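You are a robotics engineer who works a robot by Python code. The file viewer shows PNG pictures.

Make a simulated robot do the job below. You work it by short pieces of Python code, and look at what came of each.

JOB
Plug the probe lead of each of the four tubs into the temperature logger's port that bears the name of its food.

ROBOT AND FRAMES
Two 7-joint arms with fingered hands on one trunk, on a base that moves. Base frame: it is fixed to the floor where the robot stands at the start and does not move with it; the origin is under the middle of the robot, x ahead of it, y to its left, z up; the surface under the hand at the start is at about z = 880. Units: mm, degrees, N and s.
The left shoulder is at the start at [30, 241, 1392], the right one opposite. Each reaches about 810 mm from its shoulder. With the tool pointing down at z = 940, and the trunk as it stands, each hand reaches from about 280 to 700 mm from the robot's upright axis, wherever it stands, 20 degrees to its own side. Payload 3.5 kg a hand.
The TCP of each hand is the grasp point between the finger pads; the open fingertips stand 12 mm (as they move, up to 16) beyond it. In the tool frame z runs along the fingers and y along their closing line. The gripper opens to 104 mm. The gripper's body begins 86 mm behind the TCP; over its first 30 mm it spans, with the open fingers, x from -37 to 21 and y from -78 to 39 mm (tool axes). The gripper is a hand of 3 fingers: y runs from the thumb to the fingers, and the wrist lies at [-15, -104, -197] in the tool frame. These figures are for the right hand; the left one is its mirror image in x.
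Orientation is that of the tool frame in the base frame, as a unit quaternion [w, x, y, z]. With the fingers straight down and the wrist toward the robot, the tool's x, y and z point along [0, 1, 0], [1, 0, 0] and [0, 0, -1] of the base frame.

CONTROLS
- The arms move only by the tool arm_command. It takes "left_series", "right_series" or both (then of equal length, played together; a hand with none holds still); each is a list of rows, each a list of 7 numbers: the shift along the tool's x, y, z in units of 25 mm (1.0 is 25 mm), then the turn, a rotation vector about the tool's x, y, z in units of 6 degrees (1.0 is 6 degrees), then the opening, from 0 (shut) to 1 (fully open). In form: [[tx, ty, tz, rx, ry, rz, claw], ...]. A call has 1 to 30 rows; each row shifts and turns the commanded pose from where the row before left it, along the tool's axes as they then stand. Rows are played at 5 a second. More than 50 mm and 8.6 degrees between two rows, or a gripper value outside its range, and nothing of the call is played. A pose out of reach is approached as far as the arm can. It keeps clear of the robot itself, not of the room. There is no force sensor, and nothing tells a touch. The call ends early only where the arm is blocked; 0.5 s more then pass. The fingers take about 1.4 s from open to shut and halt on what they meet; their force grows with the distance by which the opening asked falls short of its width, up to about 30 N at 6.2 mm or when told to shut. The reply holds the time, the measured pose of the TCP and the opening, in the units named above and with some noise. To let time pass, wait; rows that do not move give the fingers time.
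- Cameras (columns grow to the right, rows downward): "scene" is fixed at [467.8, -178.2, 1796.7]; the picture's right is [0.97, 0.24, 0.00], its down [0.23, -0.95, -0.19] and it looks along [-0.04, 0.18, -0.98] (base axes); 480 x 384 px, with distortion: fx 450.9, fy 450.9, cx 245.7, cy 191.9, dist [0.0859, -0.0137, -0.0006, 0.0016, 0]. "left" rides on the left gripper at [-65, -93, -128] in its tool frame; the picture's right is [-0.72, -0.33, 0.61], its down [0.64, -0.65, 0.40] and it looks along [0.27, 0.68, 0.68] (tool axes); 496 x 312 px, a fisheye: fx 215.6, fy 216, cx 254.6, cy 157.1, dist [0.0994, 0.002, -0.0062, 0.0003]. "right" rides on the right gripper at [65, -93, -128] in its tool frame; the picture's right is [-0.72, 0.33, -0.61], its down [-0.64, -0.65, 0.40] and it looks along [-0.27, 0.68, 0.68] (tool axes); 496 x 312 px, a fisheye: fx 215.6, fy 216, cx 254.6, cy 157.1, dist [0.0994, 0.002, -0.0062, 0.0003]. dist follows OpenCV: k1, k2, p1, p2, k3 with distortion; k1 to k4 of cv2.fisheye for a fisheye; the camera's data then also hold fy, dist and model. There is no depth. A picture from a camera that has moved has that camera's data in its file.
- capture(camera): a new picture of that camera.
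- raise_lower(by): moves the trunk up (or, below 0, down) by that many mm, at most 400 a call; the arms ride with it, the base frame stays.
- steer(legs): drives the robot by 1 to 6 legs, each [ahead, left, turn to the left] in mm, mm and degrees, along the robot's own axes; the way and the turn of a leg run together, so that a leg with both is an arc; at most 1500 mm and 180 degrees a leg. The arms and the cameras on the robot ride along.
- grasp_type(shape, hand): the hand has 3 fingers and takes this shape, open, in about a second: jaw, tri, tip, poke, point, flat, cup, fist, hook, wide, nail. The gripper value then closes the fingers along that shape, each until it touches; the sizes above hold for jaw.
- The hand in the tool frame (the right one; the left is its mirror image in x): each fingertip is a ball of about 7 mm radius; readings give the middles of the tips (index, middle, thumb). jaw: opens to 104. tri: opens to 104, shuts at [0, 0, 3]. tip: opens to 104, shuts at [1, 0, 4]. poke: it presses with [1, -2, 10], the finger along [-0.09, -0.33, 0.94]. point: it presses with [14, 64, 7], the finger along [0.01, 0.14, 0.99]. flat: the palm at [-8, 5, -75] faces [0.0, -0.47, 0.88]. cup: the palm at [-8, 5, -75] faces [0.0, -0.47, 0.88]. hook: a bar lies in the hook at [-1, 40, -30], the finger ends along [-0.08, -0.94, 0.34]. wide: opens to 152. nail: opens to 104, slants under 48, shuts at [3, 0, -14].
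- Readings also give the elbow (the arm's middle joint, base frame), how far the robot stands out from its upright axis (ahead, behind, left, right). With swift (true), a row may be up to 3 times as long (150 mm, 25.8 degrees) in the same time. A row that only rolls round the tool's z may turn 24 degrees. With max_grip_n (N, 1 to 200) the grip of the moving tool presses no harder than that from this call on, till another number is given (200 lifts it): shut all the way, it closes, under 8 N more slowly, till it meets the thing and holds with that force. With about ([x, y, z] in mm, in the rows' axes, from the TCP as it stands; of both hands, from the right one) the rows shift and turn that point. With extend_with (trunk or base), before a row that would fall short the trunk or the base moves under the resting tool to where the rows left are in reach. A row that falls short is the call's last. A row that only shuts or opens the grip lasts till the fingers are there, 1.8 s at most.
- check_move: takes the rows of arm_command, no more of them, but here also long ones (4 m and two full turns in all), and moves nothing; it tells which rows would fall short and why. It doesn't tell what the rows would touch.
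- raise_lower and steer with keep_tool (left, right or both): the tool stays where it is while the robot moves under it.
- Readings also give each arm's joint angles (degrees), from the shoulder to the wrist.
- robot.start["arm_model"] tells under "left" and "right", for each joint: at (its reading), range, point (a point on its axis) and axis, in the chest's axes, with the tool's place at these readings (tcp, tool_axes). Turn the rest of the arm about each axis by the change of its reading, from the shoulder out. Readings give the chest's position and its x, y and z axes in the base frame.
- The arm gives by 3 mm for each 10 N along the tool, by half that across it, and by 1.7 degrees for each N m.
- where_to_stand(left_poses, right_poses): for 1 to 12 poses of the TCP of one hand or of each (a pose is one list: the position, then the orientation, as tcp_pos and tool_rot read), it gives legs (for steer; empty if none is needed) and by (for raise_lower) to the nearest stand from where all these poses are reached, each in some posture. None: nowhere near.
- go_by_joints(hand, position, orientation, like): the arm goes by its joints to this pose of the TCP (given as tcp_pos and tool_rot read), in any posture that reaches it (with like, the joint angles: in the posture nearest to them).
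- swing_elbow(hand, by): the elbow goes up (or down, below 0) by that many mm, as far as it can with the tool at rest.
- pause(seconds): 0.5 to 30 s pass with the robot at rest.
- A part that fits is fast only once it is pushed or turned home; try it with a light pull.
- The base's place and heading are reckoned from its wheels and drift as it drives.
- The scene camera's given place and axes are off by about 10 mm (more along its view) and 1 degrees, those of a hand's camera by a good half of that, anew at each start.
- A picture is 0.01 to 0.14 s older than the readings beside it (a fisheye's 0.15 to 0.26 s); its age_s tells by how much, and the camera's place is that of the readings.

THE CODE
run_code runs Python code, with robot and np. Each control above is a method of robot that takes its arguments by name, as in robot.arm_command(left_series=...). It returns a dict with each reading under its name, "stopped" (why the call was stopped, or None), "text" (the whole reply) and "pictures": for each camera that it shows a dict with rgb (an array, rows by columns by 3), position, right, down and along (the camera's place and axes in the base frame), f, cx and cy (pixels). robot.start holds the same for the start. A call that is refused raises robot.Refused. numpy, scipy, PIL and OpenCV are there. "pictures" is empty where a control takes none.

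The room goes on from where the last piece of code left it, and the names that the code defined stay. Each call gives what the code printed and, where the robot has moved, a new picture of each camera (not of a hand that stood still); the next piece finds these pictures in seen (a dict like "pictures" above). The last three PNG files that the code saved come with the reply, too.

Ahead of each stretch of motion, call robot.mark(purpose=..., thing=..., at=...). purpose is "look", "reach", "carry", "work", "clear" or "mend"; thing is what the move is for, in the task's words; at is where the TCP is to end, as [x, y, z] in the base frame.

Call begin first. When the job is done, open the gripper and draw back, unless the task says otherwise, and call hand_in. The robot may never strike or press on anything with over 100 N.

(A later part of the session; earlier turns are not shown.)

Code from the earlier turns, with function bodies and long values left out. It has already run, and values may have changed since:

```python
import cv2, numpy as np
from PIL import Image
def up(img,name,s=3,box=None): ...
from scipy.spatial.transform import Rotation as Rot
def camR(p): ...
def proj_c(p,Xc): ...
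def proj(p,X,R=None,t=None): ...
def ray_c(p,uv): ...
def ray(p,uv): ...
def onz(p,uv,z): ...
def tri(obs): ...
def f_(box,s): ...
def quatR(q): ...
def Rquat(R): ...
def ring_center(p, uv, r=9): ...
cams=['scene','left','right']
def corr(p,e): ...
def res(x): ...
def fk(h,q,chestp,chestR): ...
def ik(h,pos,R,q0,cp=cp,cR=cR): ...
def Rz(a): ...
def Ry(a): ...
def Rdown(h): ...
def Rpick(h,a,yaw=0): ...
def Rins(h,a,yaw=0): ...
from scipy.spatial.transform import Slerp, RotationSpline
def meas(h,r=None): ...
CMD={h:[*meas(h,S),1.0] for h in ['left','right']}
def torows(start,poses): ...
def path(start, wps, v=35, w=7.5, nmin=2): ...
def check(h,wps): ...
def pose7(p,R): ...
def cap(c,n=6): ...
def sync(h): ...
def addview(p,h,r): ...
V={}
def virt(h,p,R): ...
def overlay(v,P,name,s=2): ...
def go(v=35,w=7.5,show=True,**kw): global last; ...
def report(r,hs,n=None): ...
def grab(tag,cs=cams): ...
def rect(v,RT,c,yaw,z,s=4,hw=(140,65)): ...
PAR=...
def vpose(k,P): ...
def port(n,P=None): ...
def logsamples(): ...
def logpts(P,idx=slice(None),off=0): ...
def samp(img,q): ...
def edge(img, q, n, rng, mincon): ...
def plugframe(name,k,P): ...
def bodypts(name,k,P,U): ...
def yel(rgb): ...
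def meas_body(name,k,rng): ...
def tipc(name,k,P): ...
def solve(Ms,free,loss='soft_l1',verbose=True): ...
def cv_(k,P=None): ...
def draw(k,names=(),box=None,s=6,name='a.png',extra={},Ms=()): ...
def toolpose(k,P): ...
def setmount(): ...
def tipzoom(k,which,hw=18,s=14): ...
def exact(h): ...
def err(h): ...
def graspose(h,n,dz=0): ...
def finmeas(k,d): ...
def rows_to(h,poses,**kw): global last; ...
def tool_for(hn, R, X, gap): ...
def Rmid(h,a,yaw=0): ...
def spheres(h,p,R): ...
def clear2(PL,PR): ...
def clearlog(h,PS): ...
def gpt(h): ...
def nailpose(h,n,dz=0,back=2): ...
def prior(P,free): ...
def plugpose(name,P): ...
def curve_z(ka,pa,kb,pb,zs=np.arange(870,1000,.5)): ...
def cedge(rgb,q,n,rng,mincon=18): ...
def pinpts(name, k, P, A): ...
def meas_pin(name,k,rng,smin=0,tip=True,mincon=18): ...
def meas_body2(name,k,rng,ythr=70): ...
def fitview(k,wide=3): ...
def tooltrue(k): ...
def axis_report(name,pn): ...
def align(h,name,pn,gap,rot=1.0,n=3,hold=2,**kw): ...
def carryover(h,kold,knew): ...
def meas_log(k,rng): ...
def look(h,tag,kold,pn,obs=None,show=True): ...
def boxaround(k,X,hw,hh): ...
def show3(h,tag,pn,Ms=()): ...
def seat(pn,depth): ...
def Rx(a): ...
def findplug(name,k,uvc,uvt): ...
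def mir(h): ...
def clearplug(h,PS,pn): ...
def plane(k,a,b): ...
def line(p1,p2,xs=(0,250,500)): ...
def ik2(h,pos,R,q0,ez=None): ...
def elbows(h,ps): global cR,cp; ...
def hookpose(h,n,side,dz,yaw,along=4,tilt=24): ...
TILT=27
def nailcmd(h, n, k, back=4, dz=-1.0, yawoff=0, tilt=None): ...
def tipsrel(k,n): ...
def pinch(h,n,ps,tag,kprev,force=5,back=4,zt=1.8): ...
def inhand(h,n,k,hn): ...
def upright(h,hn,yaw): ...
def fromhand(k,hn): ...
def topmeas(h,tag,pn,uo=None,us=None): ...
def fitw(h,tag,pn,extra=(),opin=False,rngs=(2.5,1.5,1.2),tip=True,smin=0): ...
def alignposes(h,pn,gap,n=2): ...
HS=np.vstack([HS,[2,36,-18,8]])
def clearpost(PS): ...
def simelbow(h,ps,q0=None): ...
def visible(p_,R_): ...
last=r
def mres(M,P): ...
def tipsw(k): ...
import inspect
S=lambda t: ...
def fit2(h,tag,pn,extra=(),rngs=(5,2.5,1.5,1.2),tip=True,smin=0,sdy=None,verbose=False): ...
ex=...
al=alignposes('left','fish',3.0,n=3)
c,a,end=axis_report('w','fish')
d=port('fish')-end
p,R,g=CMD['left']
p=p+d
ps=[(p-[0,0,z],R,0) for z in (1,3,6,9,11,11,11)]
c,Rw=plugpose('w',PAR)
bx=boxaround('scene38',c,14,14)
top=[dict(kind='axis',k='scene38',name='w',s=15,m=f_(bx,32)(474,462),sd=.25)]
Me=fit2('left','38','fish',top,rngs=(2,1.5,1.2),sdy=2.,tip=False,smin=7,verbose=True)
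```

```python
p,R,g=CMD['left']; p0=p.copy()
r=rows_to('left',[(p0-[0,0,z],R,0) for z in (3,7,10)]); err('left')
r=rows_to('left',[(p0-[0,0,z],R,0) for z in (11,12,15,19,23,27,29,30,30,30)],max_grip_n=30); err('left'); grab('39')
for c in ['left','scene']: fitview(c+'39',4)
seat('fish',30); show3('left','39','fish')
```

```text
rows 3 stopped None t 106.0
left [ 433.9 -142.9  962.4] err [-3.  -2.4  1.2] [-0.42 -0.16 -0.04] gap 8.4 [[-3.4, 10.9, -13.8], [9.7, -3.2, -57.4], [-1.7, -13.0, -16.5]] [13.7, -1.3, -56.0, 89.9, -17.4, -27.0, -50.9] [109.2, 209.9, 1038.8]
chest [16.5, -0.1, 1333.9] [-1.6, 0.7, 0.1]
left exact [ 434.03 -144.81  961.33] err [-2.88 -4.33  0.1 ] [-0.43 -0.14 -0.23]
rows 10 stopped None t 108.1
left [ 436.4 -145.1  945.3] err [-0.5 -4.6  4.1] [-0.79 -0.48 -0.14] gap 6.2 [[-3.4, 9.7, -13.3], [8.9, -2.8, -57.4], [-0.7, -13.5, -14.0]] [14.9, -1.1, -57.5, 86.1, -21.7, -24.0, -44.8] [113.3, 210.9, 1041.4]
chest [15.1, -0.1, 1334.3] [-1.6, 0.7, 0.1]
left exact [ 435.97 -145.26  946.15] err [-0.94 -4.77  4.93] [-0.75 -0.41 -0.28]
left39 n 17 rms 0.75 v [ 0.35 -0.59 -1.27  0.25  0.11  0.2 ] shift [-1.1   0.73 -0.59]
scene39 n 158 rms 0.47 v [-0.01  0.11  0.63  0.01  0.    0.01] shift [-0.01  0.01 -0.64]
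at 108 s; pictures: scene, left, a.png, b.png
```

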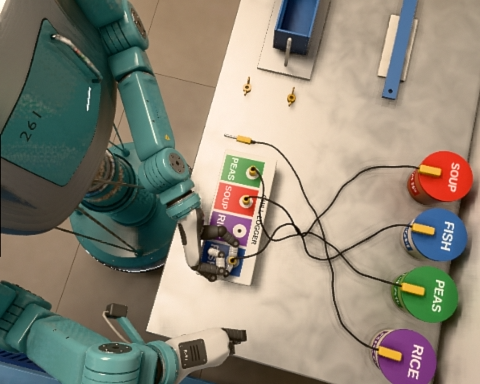

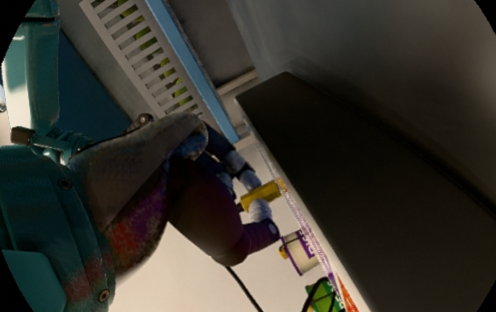

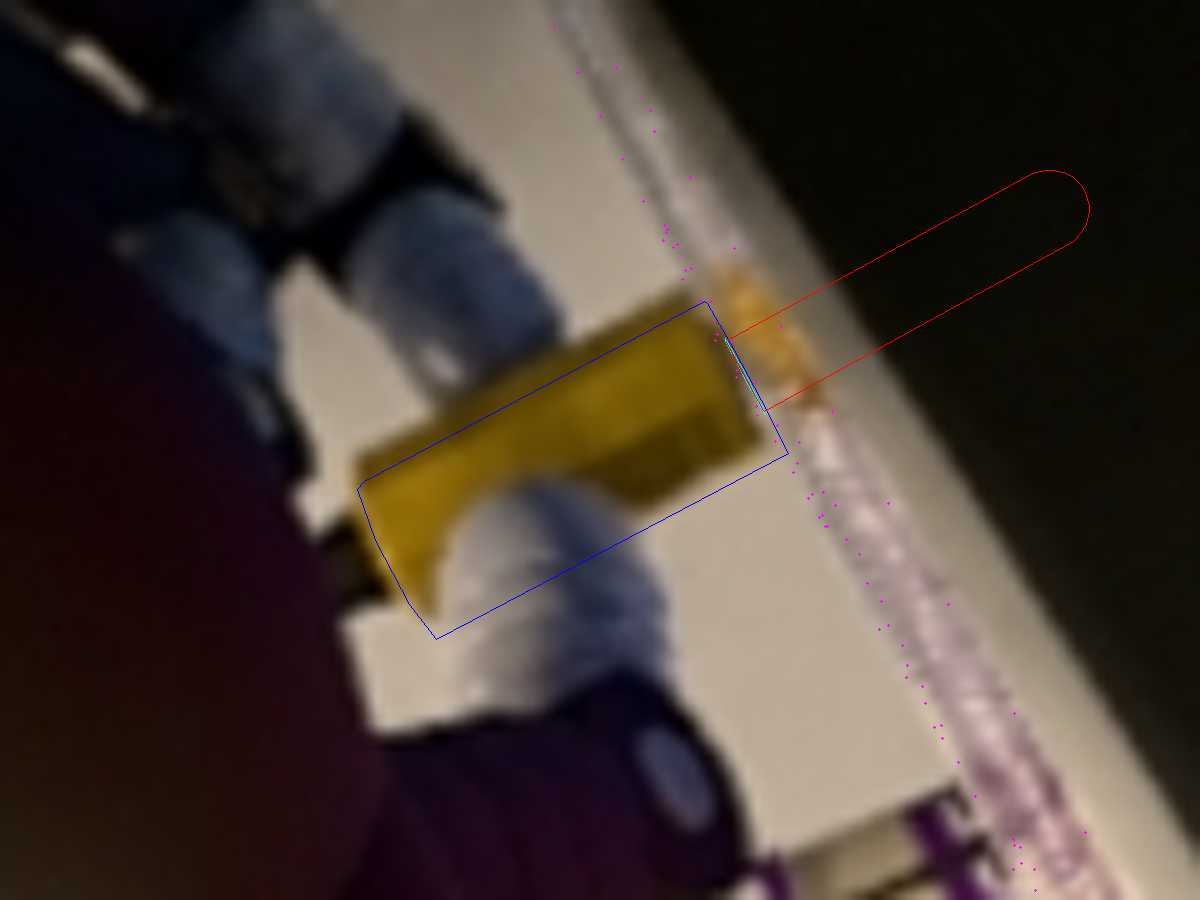

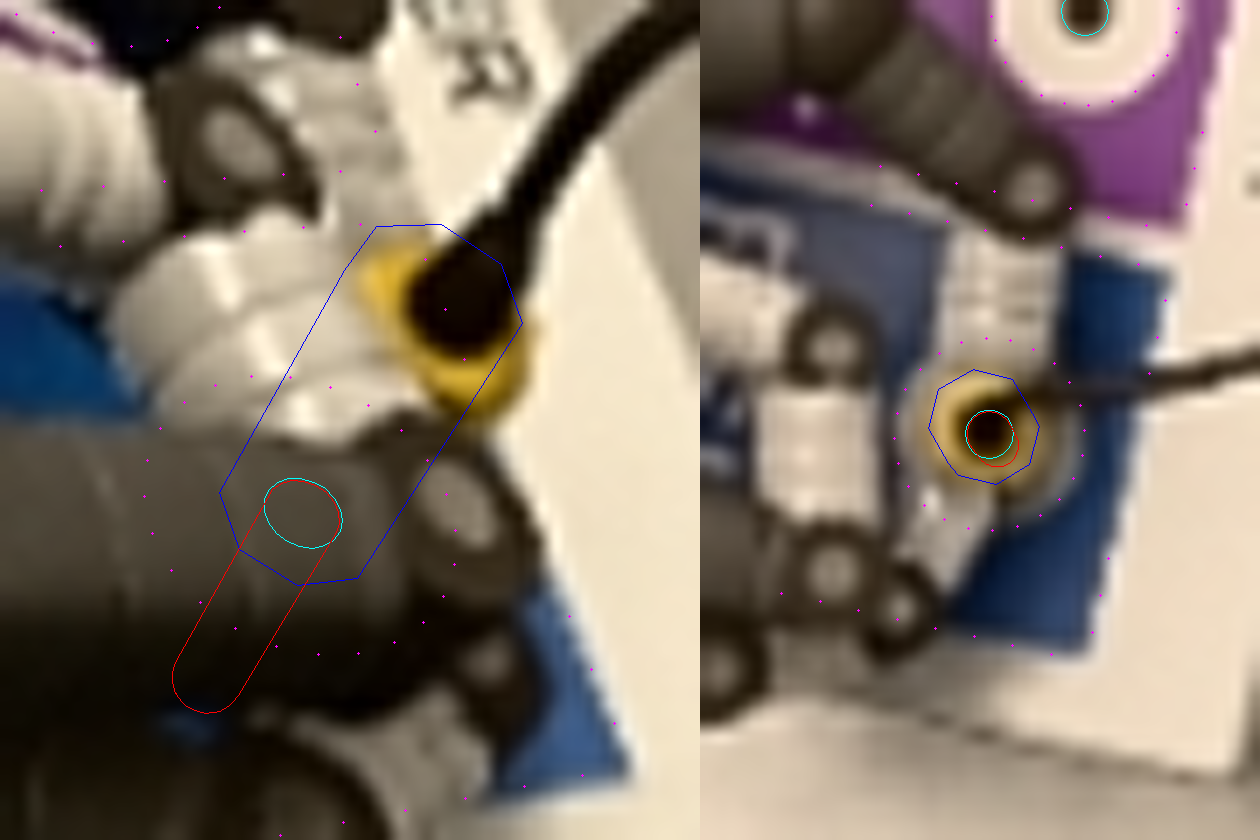

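```python
print([k for k in V if k.startswith('right')][-16:])
ks=[k for k in V if k.startswith('right')]
ims=[]
for k in ks[-16:]:
    try: print(k,tooltrue(k)[0].round(1))
    except Exception as e: print(k,e)
X=port('fish')+[0,0,5]
b=boxaround('left39',X,24,24); up(V['left39']['rgb'],'a.png',20,b)
```

```text
['right24', 'right25', 'right26', 'right27', 'right27c', 'right28', 'right29', 'right30', 'right31', 'right32', 'right33', 'right35', 'right36', 'right37', 'right38', 'right39']
right24 [ 385.3 -157.4  997.2]
right25 [ 385.6 -248.7  916.8]
right26 [ 387.6 -252.6  893.6]
right27 [ 393.  -252.   877.3]
right27c [ 393.3 -254.   875.5]
right28 [431.  -18.1 982.9]
right29 [432.2 -17.3 967.8]
right30 [433.4 -17.6 942.8]
right31 [431.1 -17.6 945.1]
right32 [ 429.8 -289.8 1019.4]
right33 [ 430.1 -290.4 1020. ]
right35 [ 430.1 -290.3 1020. ]
right36 [ 429.7 -290.4 1020.4]
right37 [ 430.1 -290.5 1020. ]
right38 [ 430.2 -290.4 1020. ]
right39 [ 429.  -290.7 1020.3]
at 108 s; pictures: a.png
```

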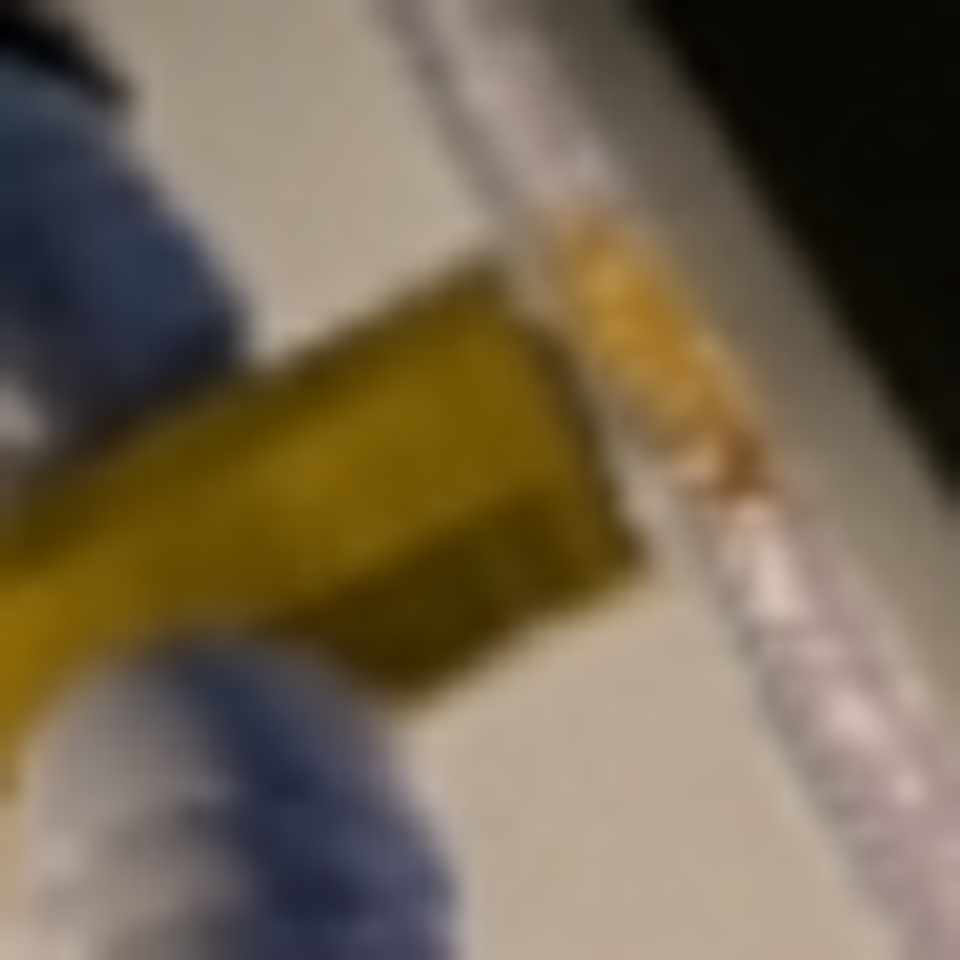

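```python
X=port('soup')+[0,0,5]
ims=[]
for k in ['right30','right31']:
    b=boxaround(k,X,24,24); img=V[k]['rgb'][b[1]:b[3],b[0]:b[2]]; ims.append(cv2.resize(img,None,fx=14,fy=14,interpolation=cv2.INTER_CUBIC)); print(vpose(k,PAR)[1].round(1))
print(vpose('left39',PAR)[1].round(1))
Image.fromarray(np.hstack(ims)).save('a.png')
X=port('fish')+[0,0,5]
b=boxaround('left39',X,24,24); img=V['left39']['rgb'][b[1]:b[3],b[0]:b[2]]; g_=((img/255.)**.6*255).astype(np.uint8)
Image.fromarray(cv2.resize(g_,None,fx=14,fy=14,interpolation=cv2.INTER_LANCZOS4)).save('b.png')
```

```text
[ 310.1 -136.1  937.9]
[ 307.9 -136.2  942. ]
[295.9 -34.4 934.5]
at 108 s; pictures: a.png, b.png
```

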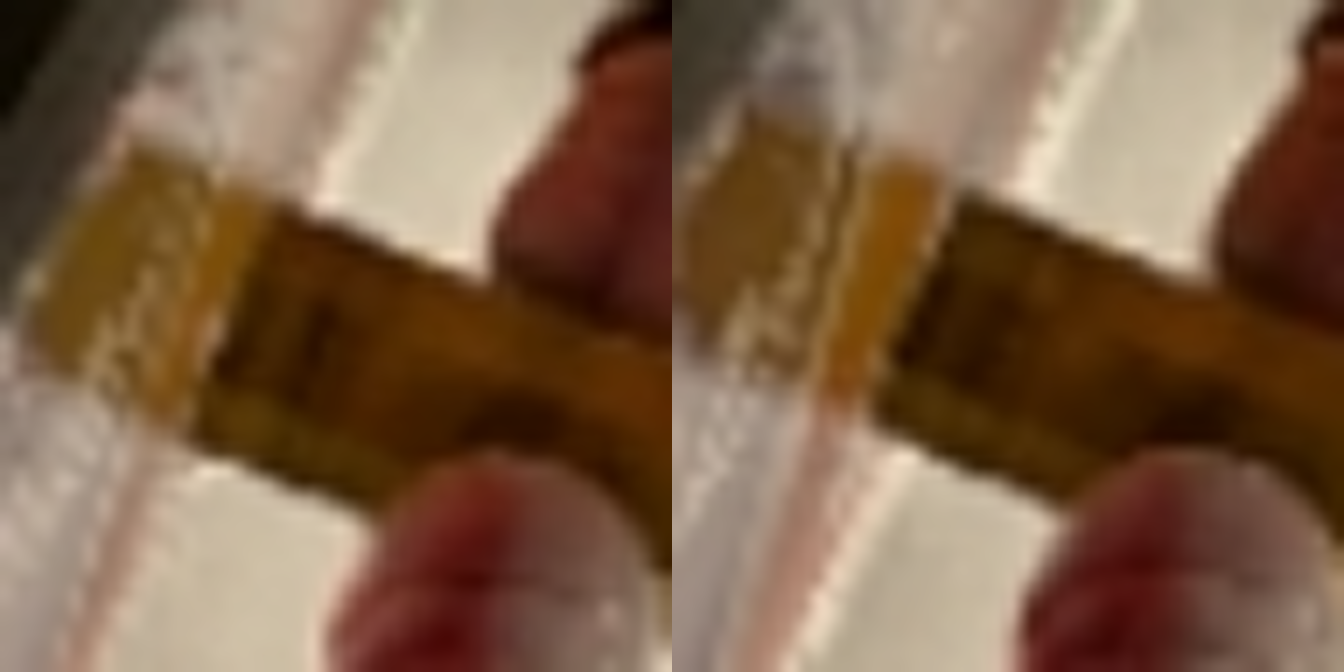

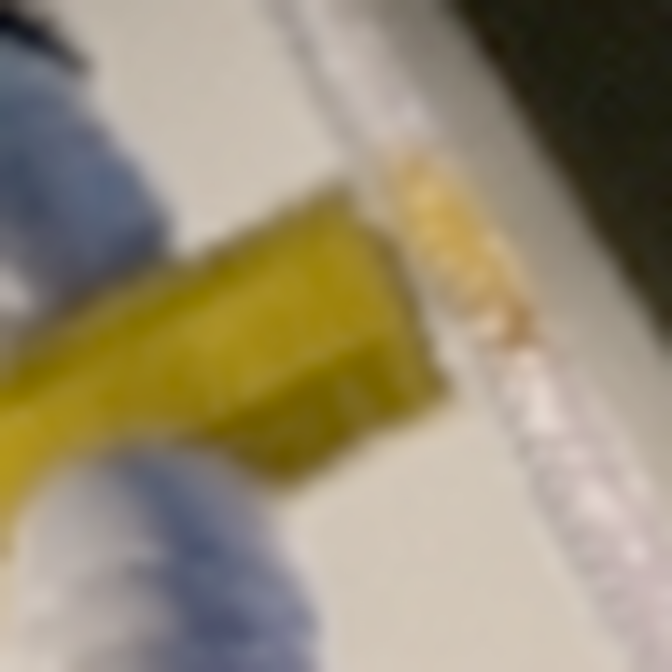

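```python
p,R,g=CMD['left']; p0=p.copy()
r=rows_to('left',[(p0-[0,0,z],R,0) for z in (2,4,4,4)]); err('left'); grab('40')
for c in ['scene','right']: fitview(c+'40',4)
X=port('fish')+[0,0,5]
b=boxaround('left40',X,24,24); img=V['left40']['rgb'][b[1]:b[3],b[0]:b[2]]; g_=((img/255.)**.6*255).astype(np.uint8)
show3('left','40','fish')
Image.fromarray(cv2.resize(g_,None,fx=14,fy=14,interpolation=cv2.INTER_LANCZOS4)).save('c.png')
```

```text
rows 4 stopped None t 109.0
left [ 435.1 -144.8  945.3] err [-1.8 -4.3  8.1] [-0.79 -0.48 -0.14] gap 6.2 [[-3.4, 9.7, -13.3], [8.9, -2.8, -57.4], [-0.7, -13.5, -14.0]] [14.6, -1.1, -57.3, 85.7, -22.1, -23.3, -44.7] [114.5, 211.2, 1040.0]
chest [15.0, 0.1, 1334.4] [-1.6, 0.7, 0.1]
left exact [ 435.37 -146.04  946.65] err [-1.54 -5.56  9.42] [-1.   -0.6  -0.26]
scene40 n 158 rms 0.43 v [-0.01  0.12  0.45  0.01  0.   -0.01] shift [-0.01 -0.03 -0.46]
right40 n 42 rms 0.51 v [ 0.59 -0.93  0.32  0.12 -0.16 -0.11] shift [0.84 0.6  0.51]
at 109 s; pictures: scene, a.png, b.png, c.png
```

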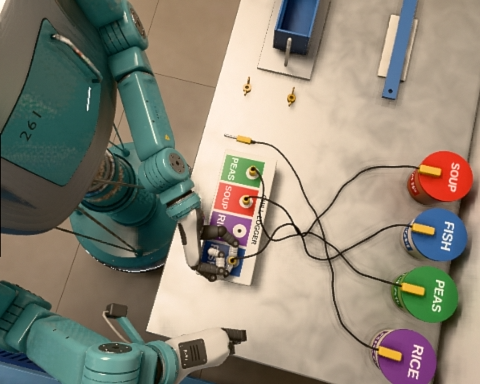

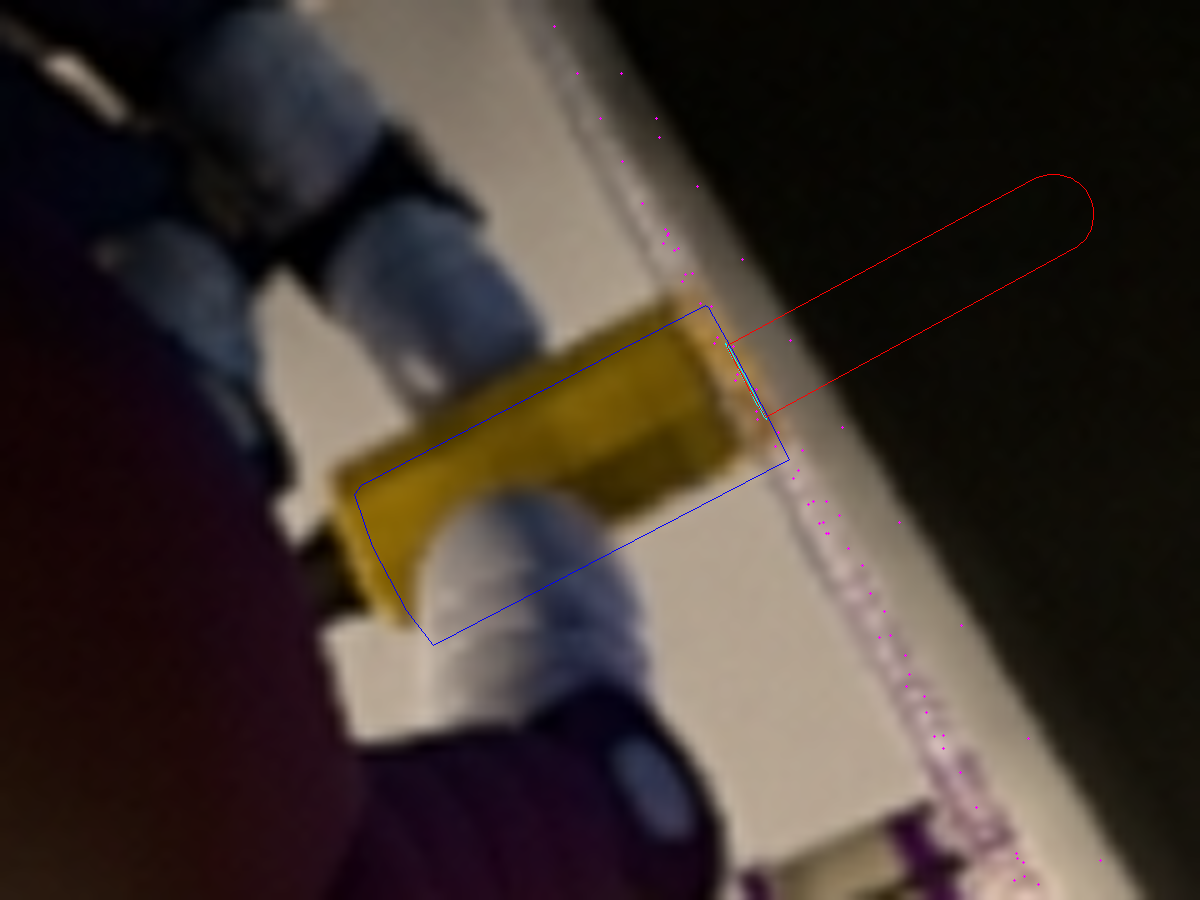

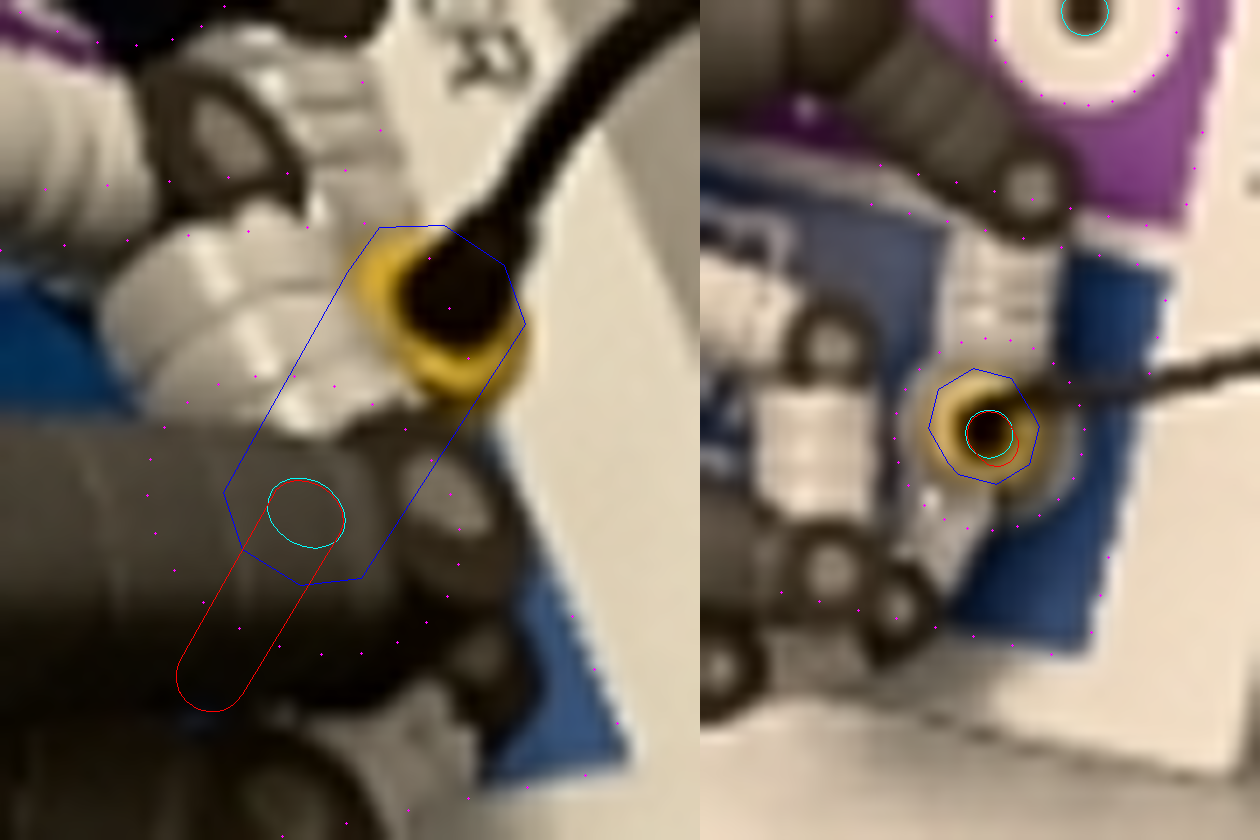

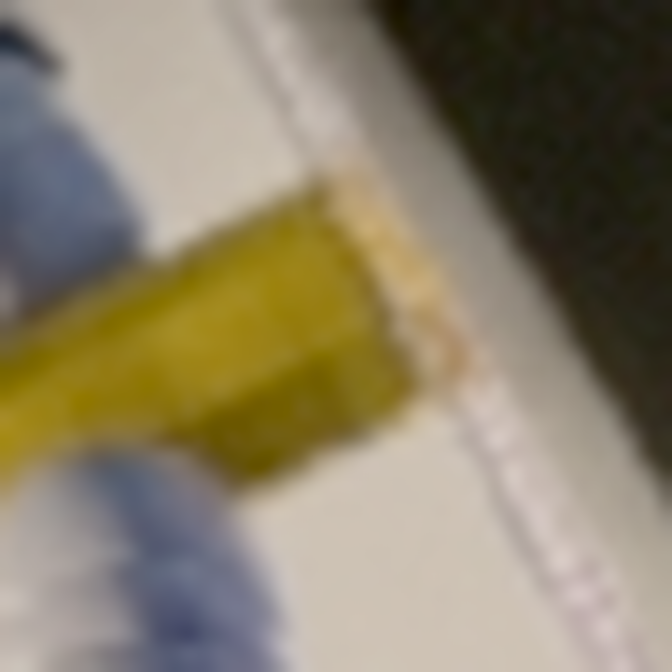

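```python
p,R,g=CMD['left']; p0=p.copy()
robot.mark(purpose="work",thing="light pull on the FISH plug",at=(p0+[0,0,14]).round().tolist())
r=rows_to('left',[(p0+[0,0,z],R,0) for z in (4,8,10)]); err('left'); grab('41a',['left'])
r=rows_to('left',[(p0+[0,0,z],R,0) for z in (10,10,12,14,15,15,15)],max_grip_n=4); err('left'); grab('41')
for c in cams: fitview(c+'41',4)
X=port('fish')+[0,0,5]; ims=[]
for k in ['left41a','left41']:
    b=boxaround(k,X,24,24); img=V[k]['rgb'][b[1]:b[3],b[0]:b[2]]; g_=((img/255.)**.6*255).astype(np.uint8); ims.append(cv2.resize(g_,None,fx=14,fy=14,interpolation=cv2.INTER_LANCZOS4))
show3('left','41','fish')
Image.fromarray(np.hstack(ims)).save('c.png')
```

```text
rows 3 stopped None t 109.9
left [ 434.4 -144.1  945.9] err [-2.5 -3.6 -1.3] [-0.25 -0.   -0.07] gap 5.8 [[-3.4, 9.7, -13.3], [8.9, -2.8, -57.4], [-2.8, -13.3, -15.1]] [15.0, -0.7, -57.9, 86.8, -21.3, -25.1, -45.0] [114.5, 212.1, 1044.1]
chest [17.3, -0.1, 1335.1] [-1.6, 0.6, 0.1]
left exact [ 434.65 -143.63  945.64] err [-2.26 -3.14 -1.59] [-0.18 -0.   -0.13]
rows 7 stopped None t 111.4
left [ 434.2 -142.7  949.1] err [-2.7 -2.2 -3.1] [ 0.13 -0.02 -0.22] gap 7.7 [[-3.4, 9.7, -13.3], [9.5, -3.2, -56.8], [-4.2, -14.2, -14.1]] [15.3, -0.5, -58.2, 87.6, -20.7, -26.1, -45.2] [116.1, 212.0, 1040.7]
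chest [17.1, -0.2, 1335.2] [-1.6, 0.7, 0.1]
left exact [ 435.15 -143.44  948.95] err [-1.76 -2.95 -3.28] [ 0.02 -0.04 -0.07]
scene41 n 163 rms 0.47 v [-0.02  0.05  0.06  0.    0.    0.01] shift [-0.01 -0.04 -0.07]
left41 n 30 rms 0.82 v [-0.31 -0.68 -1.03  0.07  0.16  0.18] shift [-1.24  0.29 -0.03]
right41 n 44 rms 0.87 v [ 0.18 -0.8   0.28  0.09 -0.07 -0.07] shift [0.54 0.64 0.2 ]
at 111 s; pictures: scene, left, a.png, b.png, c.png
```

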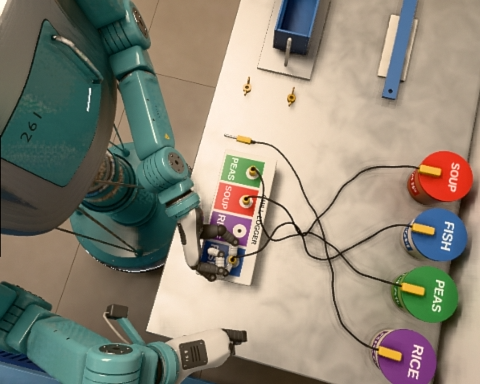

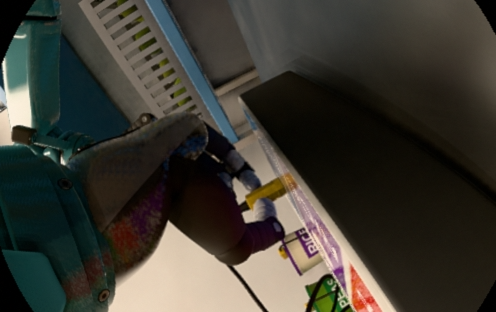

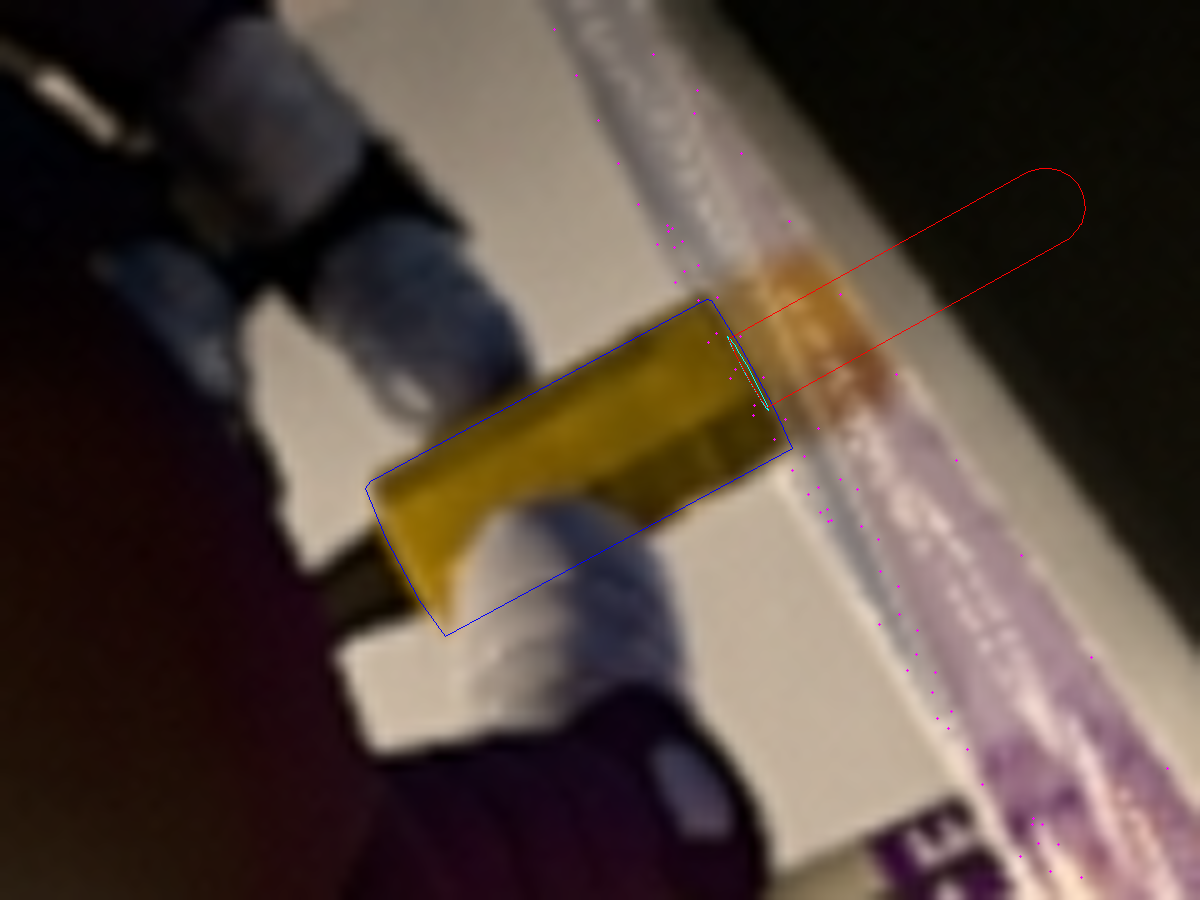

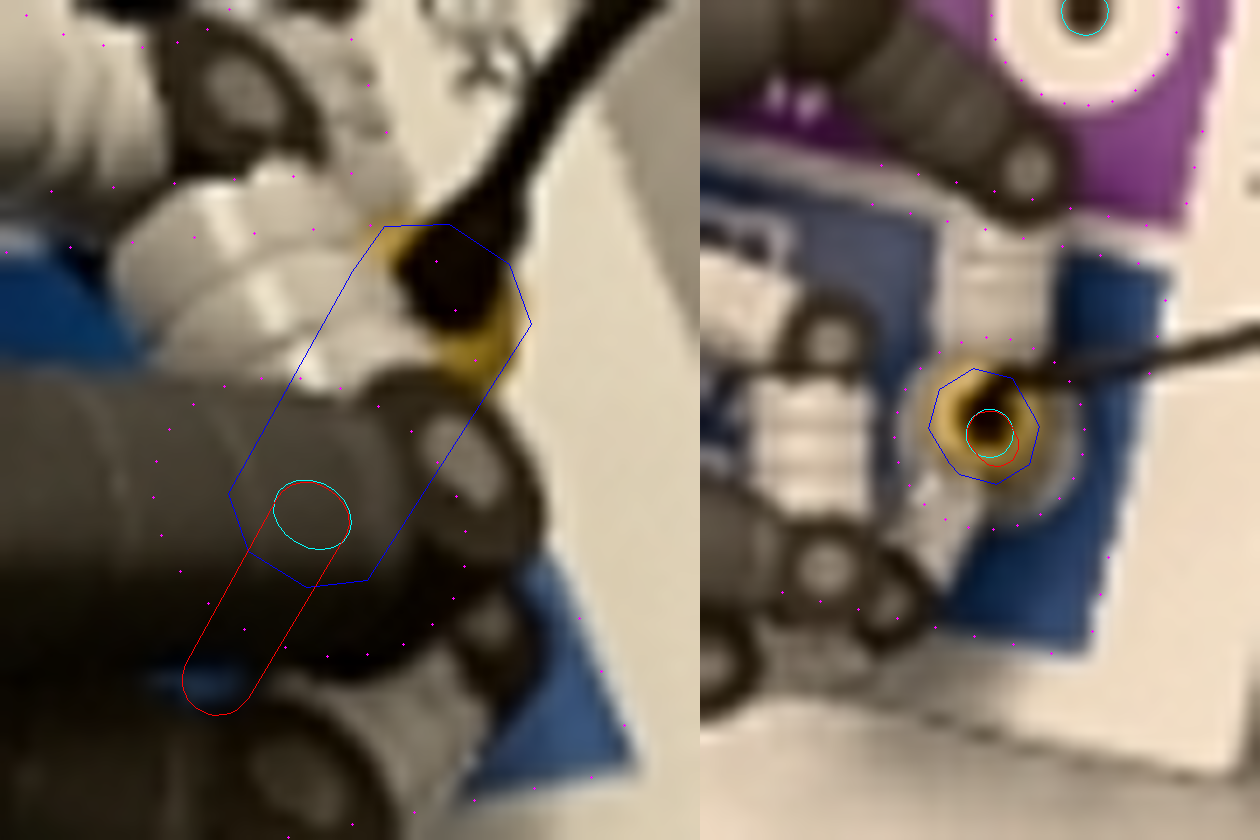

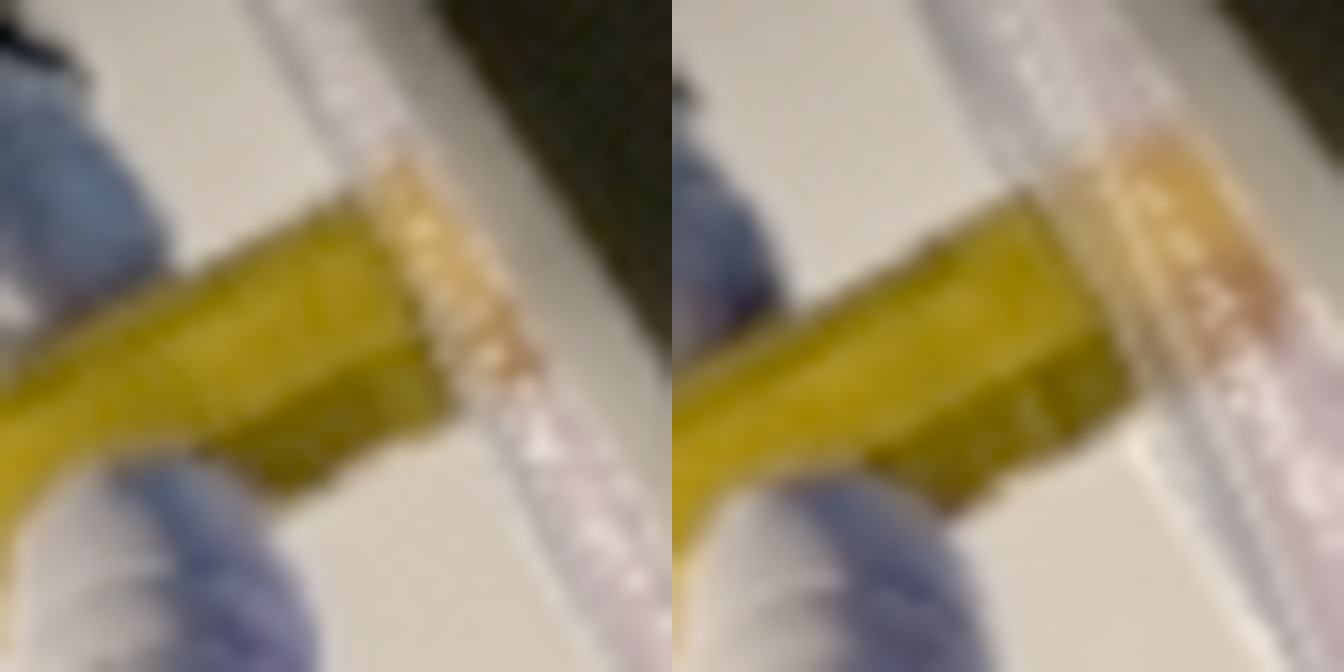

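```python
print(HS.round(0))
print(PAR['p2'])
for h in ['left','right']:
    for tl in [27,20,35]:
        TILT0=TILT; TILT=tl
        a=nailpose(h,'p2',0,4); TILT=TILT0
        A,ra=spheres(h,*a[:2]); lo=np.array([354,-180,800]);hi=np.array([468,80,930.]); d=np.linalg.norm(np.maximum(0,np.maximum(lo-A,A-hi)),axis=1)-ra
        print(h,tl,a[0].round(),'log',d.min().round(),np.argmin(d),'peas',clearplug(h,[a],'peas'),'soup',clearplug(h,[a],'soup'))
```

```text
[[   2.   20.  -10.    9.]
 [   2.  -20.  -10.    9.]
 [   3.   51.  -40.   10.]
 [ -12.   33.  -29.   10.]
 [  14.   30.  -76.   12.]
 [ -15.   30.  -76.   12.]
 [  -8.   -5. -100.   30.]
 [   0.  -38.  -18.   10.]
 [   0.  -45.  -60.   15.]
 [   0.  -40.  -90.   22.]
 [ -15.  -60. -138.   38.]
 [ -15. -104. -197.   55.]
 [  65.  -93. -128.   25.]
 [  30.  -85. -150.   14.]
 [   2.   36.  -18.    8.]]
[381.29923827 116.92434575  -1.9233944 ]
left 27 [381. 117. 877.] log -10.0 2 peas [23.] soup [75.]
left 20 [382. 117. 876.] log -10.0 2 peas [24.] soup [76.]
left 35 [379. 117. 878.] log -10.0 2 peas [22.] soup [75.]
right 27 [381. 117. 877.] log -15.0 8 peas [-6.] soup [16.]
right 20 [382. 117. 876.] log -12.0 8 peas [-17.] soup [10.]
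right 35 [379. 117. 878.] log -15.0 8 peas [-1.] soup [21.]
at 111 s; pictures: none, as the robot has not moved
```

```python
p,R,g=CMD['left']
Ph,Rh_=hookpose('left','p2',18,30,0,tilt=28); Ph=Ph+[1,3.5,1.5]
SL=Slerp([0,1],Rot.from_matrix([R,Rh_])); S=lambda t:SL(t).as_matrix()
rel=[(p,R,.2),(p+[-3,0,1],R,.24),(p+[-14,0,5],R,.26)]
wps=[(p+[-42,2,30],R,.3),(np.array([372,-90,1030.]),S(.15),.4),(np.array([362,20,1045.]),S(.5),.55),(np.array([372,120,1000.]),S(.88),.72),(Ph+[0,0,35],Rh_,.76),(Ph,Rh_,.76)]
ps=rel+path(rel[-1],wps,35,7.5); ps+=[ps[-1]]*2
print(len(ps),Ph.round(1))
for n in ['fish','soup','peas']: print(n,clearplug('left',ps,n))
print('post',clearpost(ps)); print('log',clearlog('left',ps)); elbows('left',ps); print(check('left',ps))
print(np.array([a[0] for a in ps]).round())
print(np.array([a[0]+a[1]@np.array([-65,-93,-128]) for a in ps]).round())
print(last['text'])
```

```text
22 [387.7 149.5 916.4]
fish [  2.   2.   7.  17.  33.  48.  66.  84. 101. 119. 136. 151. 163. 174.
 185. 197. 212. 224. 224. 224. 224. 224.]
soup [ 55.  57.  63.  66.  69.  61.  58.  57.  60.  65.  67.  72.  77.  79.
  83.  86.  94. 104. 104. 104. 104. 104.]
peas [102. 104. 112. 121. 123. 107.  91.  79.  70.  66.  62.  63.  58.  53.
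  43.  41.  40.  45.  45.  45.  45.  45.]
post [306. 307. 313. 321. 331. 326. 315. 303. 290. 276. 258. 237. 216. 194.
 172. 147. 116.  84.  72.  62.  62.  62.]
log [ 14.  15.  19.  31.  55.  84.  97. 104. 109. 112. 114. 114. 109. 101.
  90.  77.  64.  44.  29.  20.  20.  20.]
elbow y [216. 216. 218. 222. 229. 245. 259. 269. 279. 288. 297. 304. 311. 316.
 320. 323. 324. 316. 313. 310. 310. 310.] z [1044. 1043. 1041. 1039. 1038. 1040. 1044. 1048. 1053. 1059. 1065. 1071.
 1076. 1080. 1085. 1090. 1097. 1106. 1104. 1103. 1103. 1103.] end q [  36.   16.  -25.   65.   70. -103.  -60.]
every row is in reach
left fingertips at the last pose, as now bent (base frame): [[390.0, 136.0, 927.0], [422.0, 149.0, 960.0], [390.0, 160.0, 929.0]]
[[ 437. -140.  952.]
 [ 434. -140.  953.]
 [ 423. -140.  957.]
 [ 408. -140.  969.]
 [ 389. -134.  993.]
 [ 377. -109. 1019.]
 [ 371.  -83. 1032.]
 [ 367.  -58. 1037.]
 [ 365.  -34. 1041.]
 [ 363.  -10. 1044.]
 [ 362.   13. 1045.]
 [ 362.   35. 1044.]
 [ 363.   56. 1039.]
 [ 365.   76. 1030.]
 [ 368.   95. 1018.]
 [ 371.  114. 1005.]
 [ 378.  135.  984.]
 [ 388.  149.  952.]
 [ 388.  150.  929.]
 [ 388.  150.  916.]
 [ 388.  150.  916.]
 [ 388.  150.  916.]]
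[[ 305.  -33.  940.]
 [ 302.  -33.  941.]
 [ 291.  -33.  945.]
 [ 276.  -32.  956.]
 [ 256.  -27.  987.]
 [ 243.   -3. 1031.]
 [ 239.   23. 1060.]
 [ 240.   46. 1083.]
 [ 243.   69. 1103.]
 [ 249.   92. 1121.]
 [ 259.  114. 1137.]
 [ 271.  134. 1149.]
 [ 285.  154. 1155.]
 [ 302.  173. 1156.]
 [ 320.  191. 1152.]
 [ 340.  209. 1144.]
 [ 364.  229. 1127.]
 [ 390.  243. 1096.]
 [ 390.  243. 1073.]
 [ 390.  243. 1060.]
 [ 390.  243. 1060.]
 [ 390.  243. 1060.]]
time: 111.4
left_tcp_pos: [434.2, -142.7, 949.1]
left_tool_rot: [0.02, 0.823, -0.052, 0.565]
left_finger_gap: 7.7
left_shape: nail
left_fingertips: [[-3.4, 9.7, -13.3], [9.5, -3.2, -56.8], [-4.2, -14.2, -14.1]]
left_joint angles: [15.3, -0.5, -58.2, 87.6, -20.7, -26.1, -45.2]
left_elbow: [116.1, 212.0, 1040.7]
right_tcp_pos: [429.7, -290.4, 1019.9]
right_tool_rot: [0.058, 0.523, 0.85, -0.034]
right_finger_gap: 45.8
right_shape: nail
right_fingertips: [[0.6, 29.6, -13.2], [-9.4, -3.2, -47.2], [0.9, -30.4, -15.2]]
right_joint angles: [11.0, 14.1, 9.4, 123.2, 27.1, -95.8, -25.0]
right_elbow: [110.1, -319.2, 1049.1]
left joints allow a turn about the tool's z of: [100.0, 0.0]
trunk travel left (down, up): [-429.0, 325.0]
robot x, y, heading: [-1.6, 0.7, 0.1]
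stands out: [490.0, 240.0, 304.0, 378.0]
chest position: [17.1, -0.2, 1335.2]
chest axes: [[0.9988, 0.0, -0.048], [0.0, 1.0, 0.0003], [0.048, -0.0003, 0.9988]]
at 111 s; pictures: scene
```

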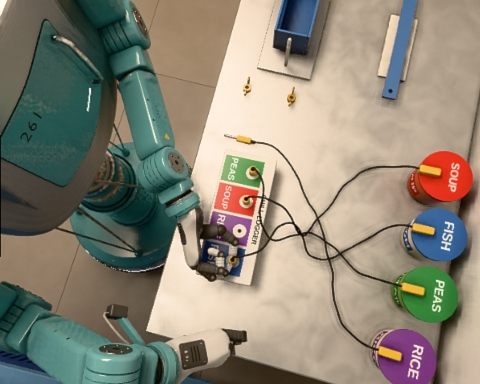

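```python
robot.mark(purpose="clear",thing="FISH plug",at=ps[2][0].round().tolist())
r=rows_to('left',ps[:3],max_grip_n=5)
robot.mark(purpose="reach",thing="RICE probe lead's plug",at=Ph.round().tolist())
r=rows_to('left',ps[3:]); err('left'); grab('42')
for c in cams: fitview(c+'42',4)
draw('left42',['p2'],None,3,'a.png')
seat('fish',30); c,_=plugpose('w',PAR)
draw('right42',['w'],boxaround('right42',c,45,45),10,'b.png')
```

```text
rows 3 stopped None t 113.5
left [ 422.2 -142.5  956.4] err [-0.7 -2.  -0.8] [-0.1  -0.11 -0.1 ] gap 26.6 [[-2.2, 21.1, -14.1], [9.0, -5.0, -46.4], [-2.3, -21.5, -14.8]] [13.7, 0.2, -58.8, 91.1, -21.4, -28.1, -45.6] [108.6, 216.9, 1040.0]
chest [17.2, 0.2, 1335.3] [-1.6, 0.7, 0.1]
rows 19 stopped None t 117.4
left [388.4 145.1 915.7] err [ 0.7 -4.4 -0.7] [-0.17 -0.09 -0.19] gap 77.2 [[-0.1, 46.5, 4.3], [9.0, -5.0, -46.4], [0.2, -48.0, 2.9]] [38.7, 19.6, -33.8, 64.6, 77.9, -98.2, -58.7] [227.8, 329.1, 1110.9]
chest [16.9, 0.2, 1335.5] [-1.6, 0.7, 0.1]
left exact [387.31 145.43 916.79] err [-0.35 -4.07  0.39] [-0.14 -0.12 -0.32]
scene42 n 207 rms 0.4 v [ 0.09 -0.21 -0.   -0.02 -0.    0.02] shift [0.04 0.22 0.04]
left42 n 91 rms 0.35 v [-0.55  0.44 -0.14  0.03  0.04  0.07] shift [ 0.69  0.2  -0.07]
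right42 n 148 rms 0.41 v [ 1.22 -1.2   0.43 -0.04 -0.22 -0.1 ] shift [1.36 0.58 0.96]
at 117 s; pictures: scene, left, a.png, b.png
```

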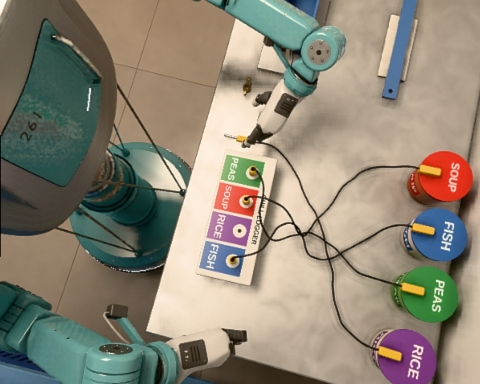

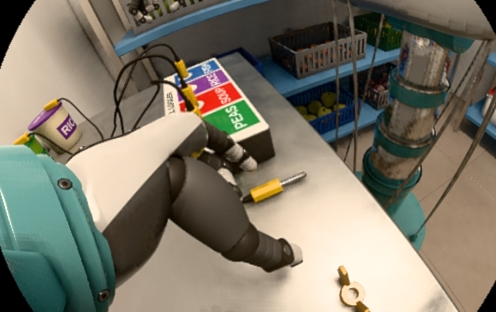

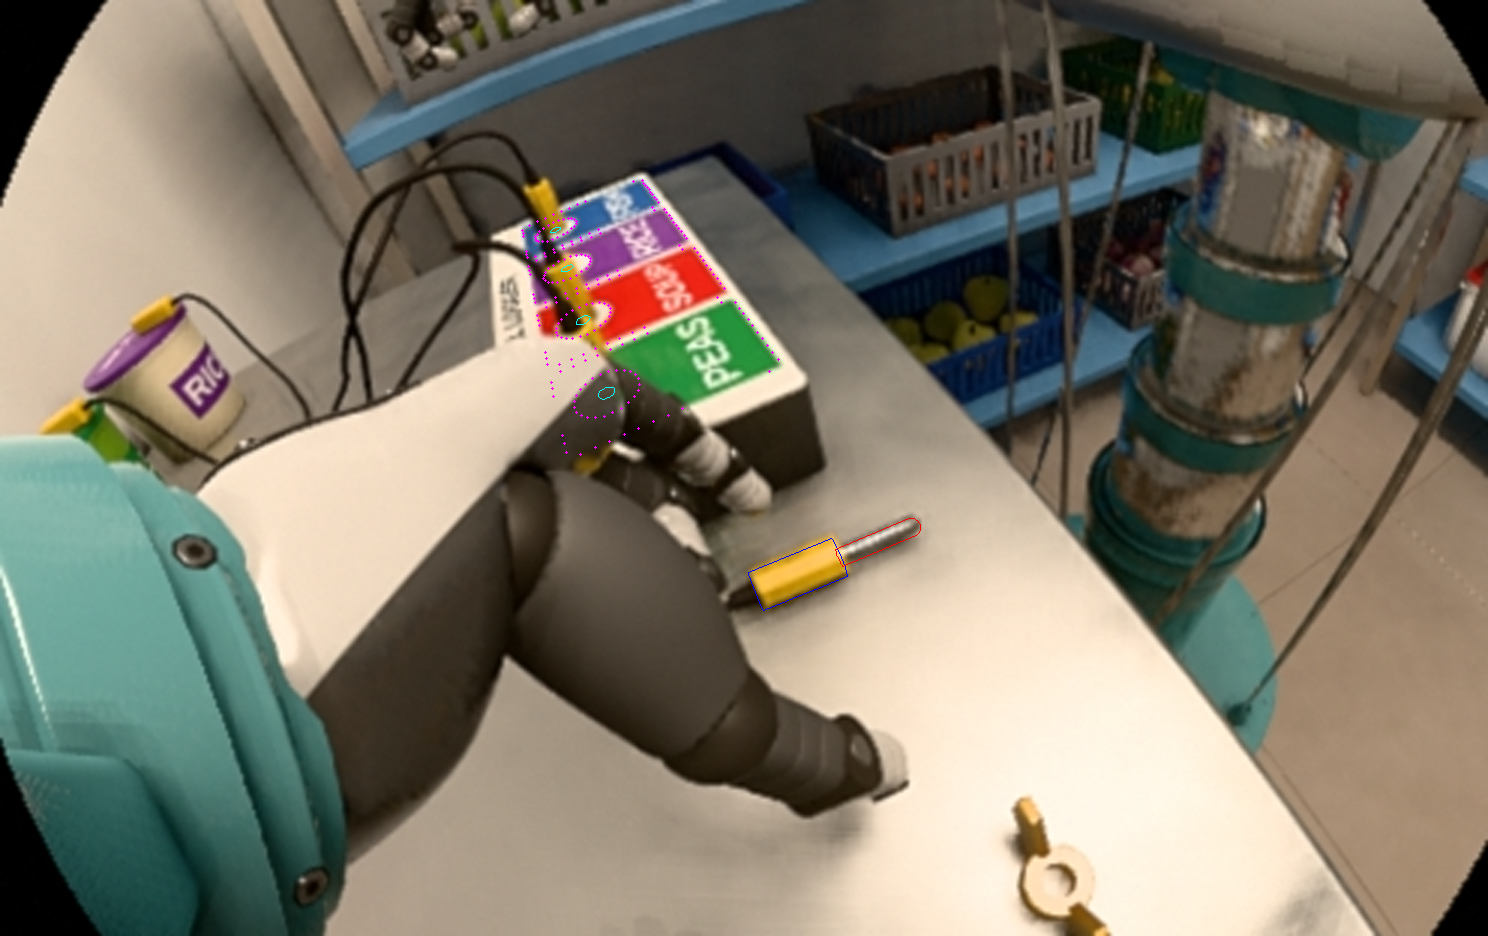

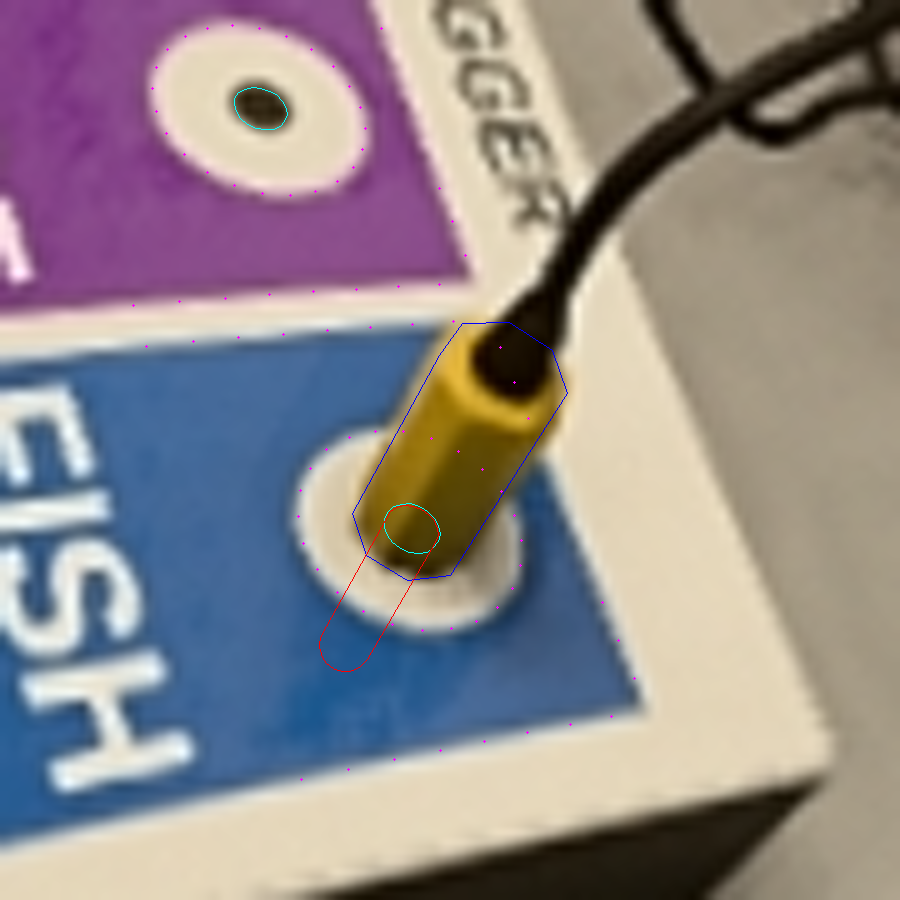

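```python
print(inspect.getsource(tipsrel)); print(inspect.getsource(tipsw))
print(tipsrel('left42','p2').round(1)); print(np.round(tipsw('left42'),1))
ex={'e1':np.array([380,78.,930]),'e2':np.array([420,79.,930]),'k955':np.array([405,80.,952])}
draw('scene42',['p2'],(215,70,315,180),10,'a.png',extra=ex)
draw('left42',['p2'],(170,100,330,230),8,'b.png',extra=ex)
```

```text
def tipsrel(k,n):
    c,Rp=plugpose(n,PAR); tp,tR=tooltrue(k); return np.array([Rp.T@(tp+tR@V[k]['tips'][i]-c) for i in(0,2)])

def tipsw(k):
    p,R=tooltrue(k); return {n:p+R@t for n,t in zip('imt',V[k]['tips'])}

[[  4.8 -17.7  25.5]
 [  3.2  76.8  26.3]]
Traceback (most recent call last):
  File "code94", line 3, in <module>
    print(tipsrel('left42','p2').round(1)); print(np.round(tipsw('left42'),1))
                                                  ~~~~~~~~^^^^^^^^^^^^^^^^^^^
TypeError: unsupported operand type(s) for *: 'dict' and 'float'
at 117 s; pictures: none, as the robot has not moved
```

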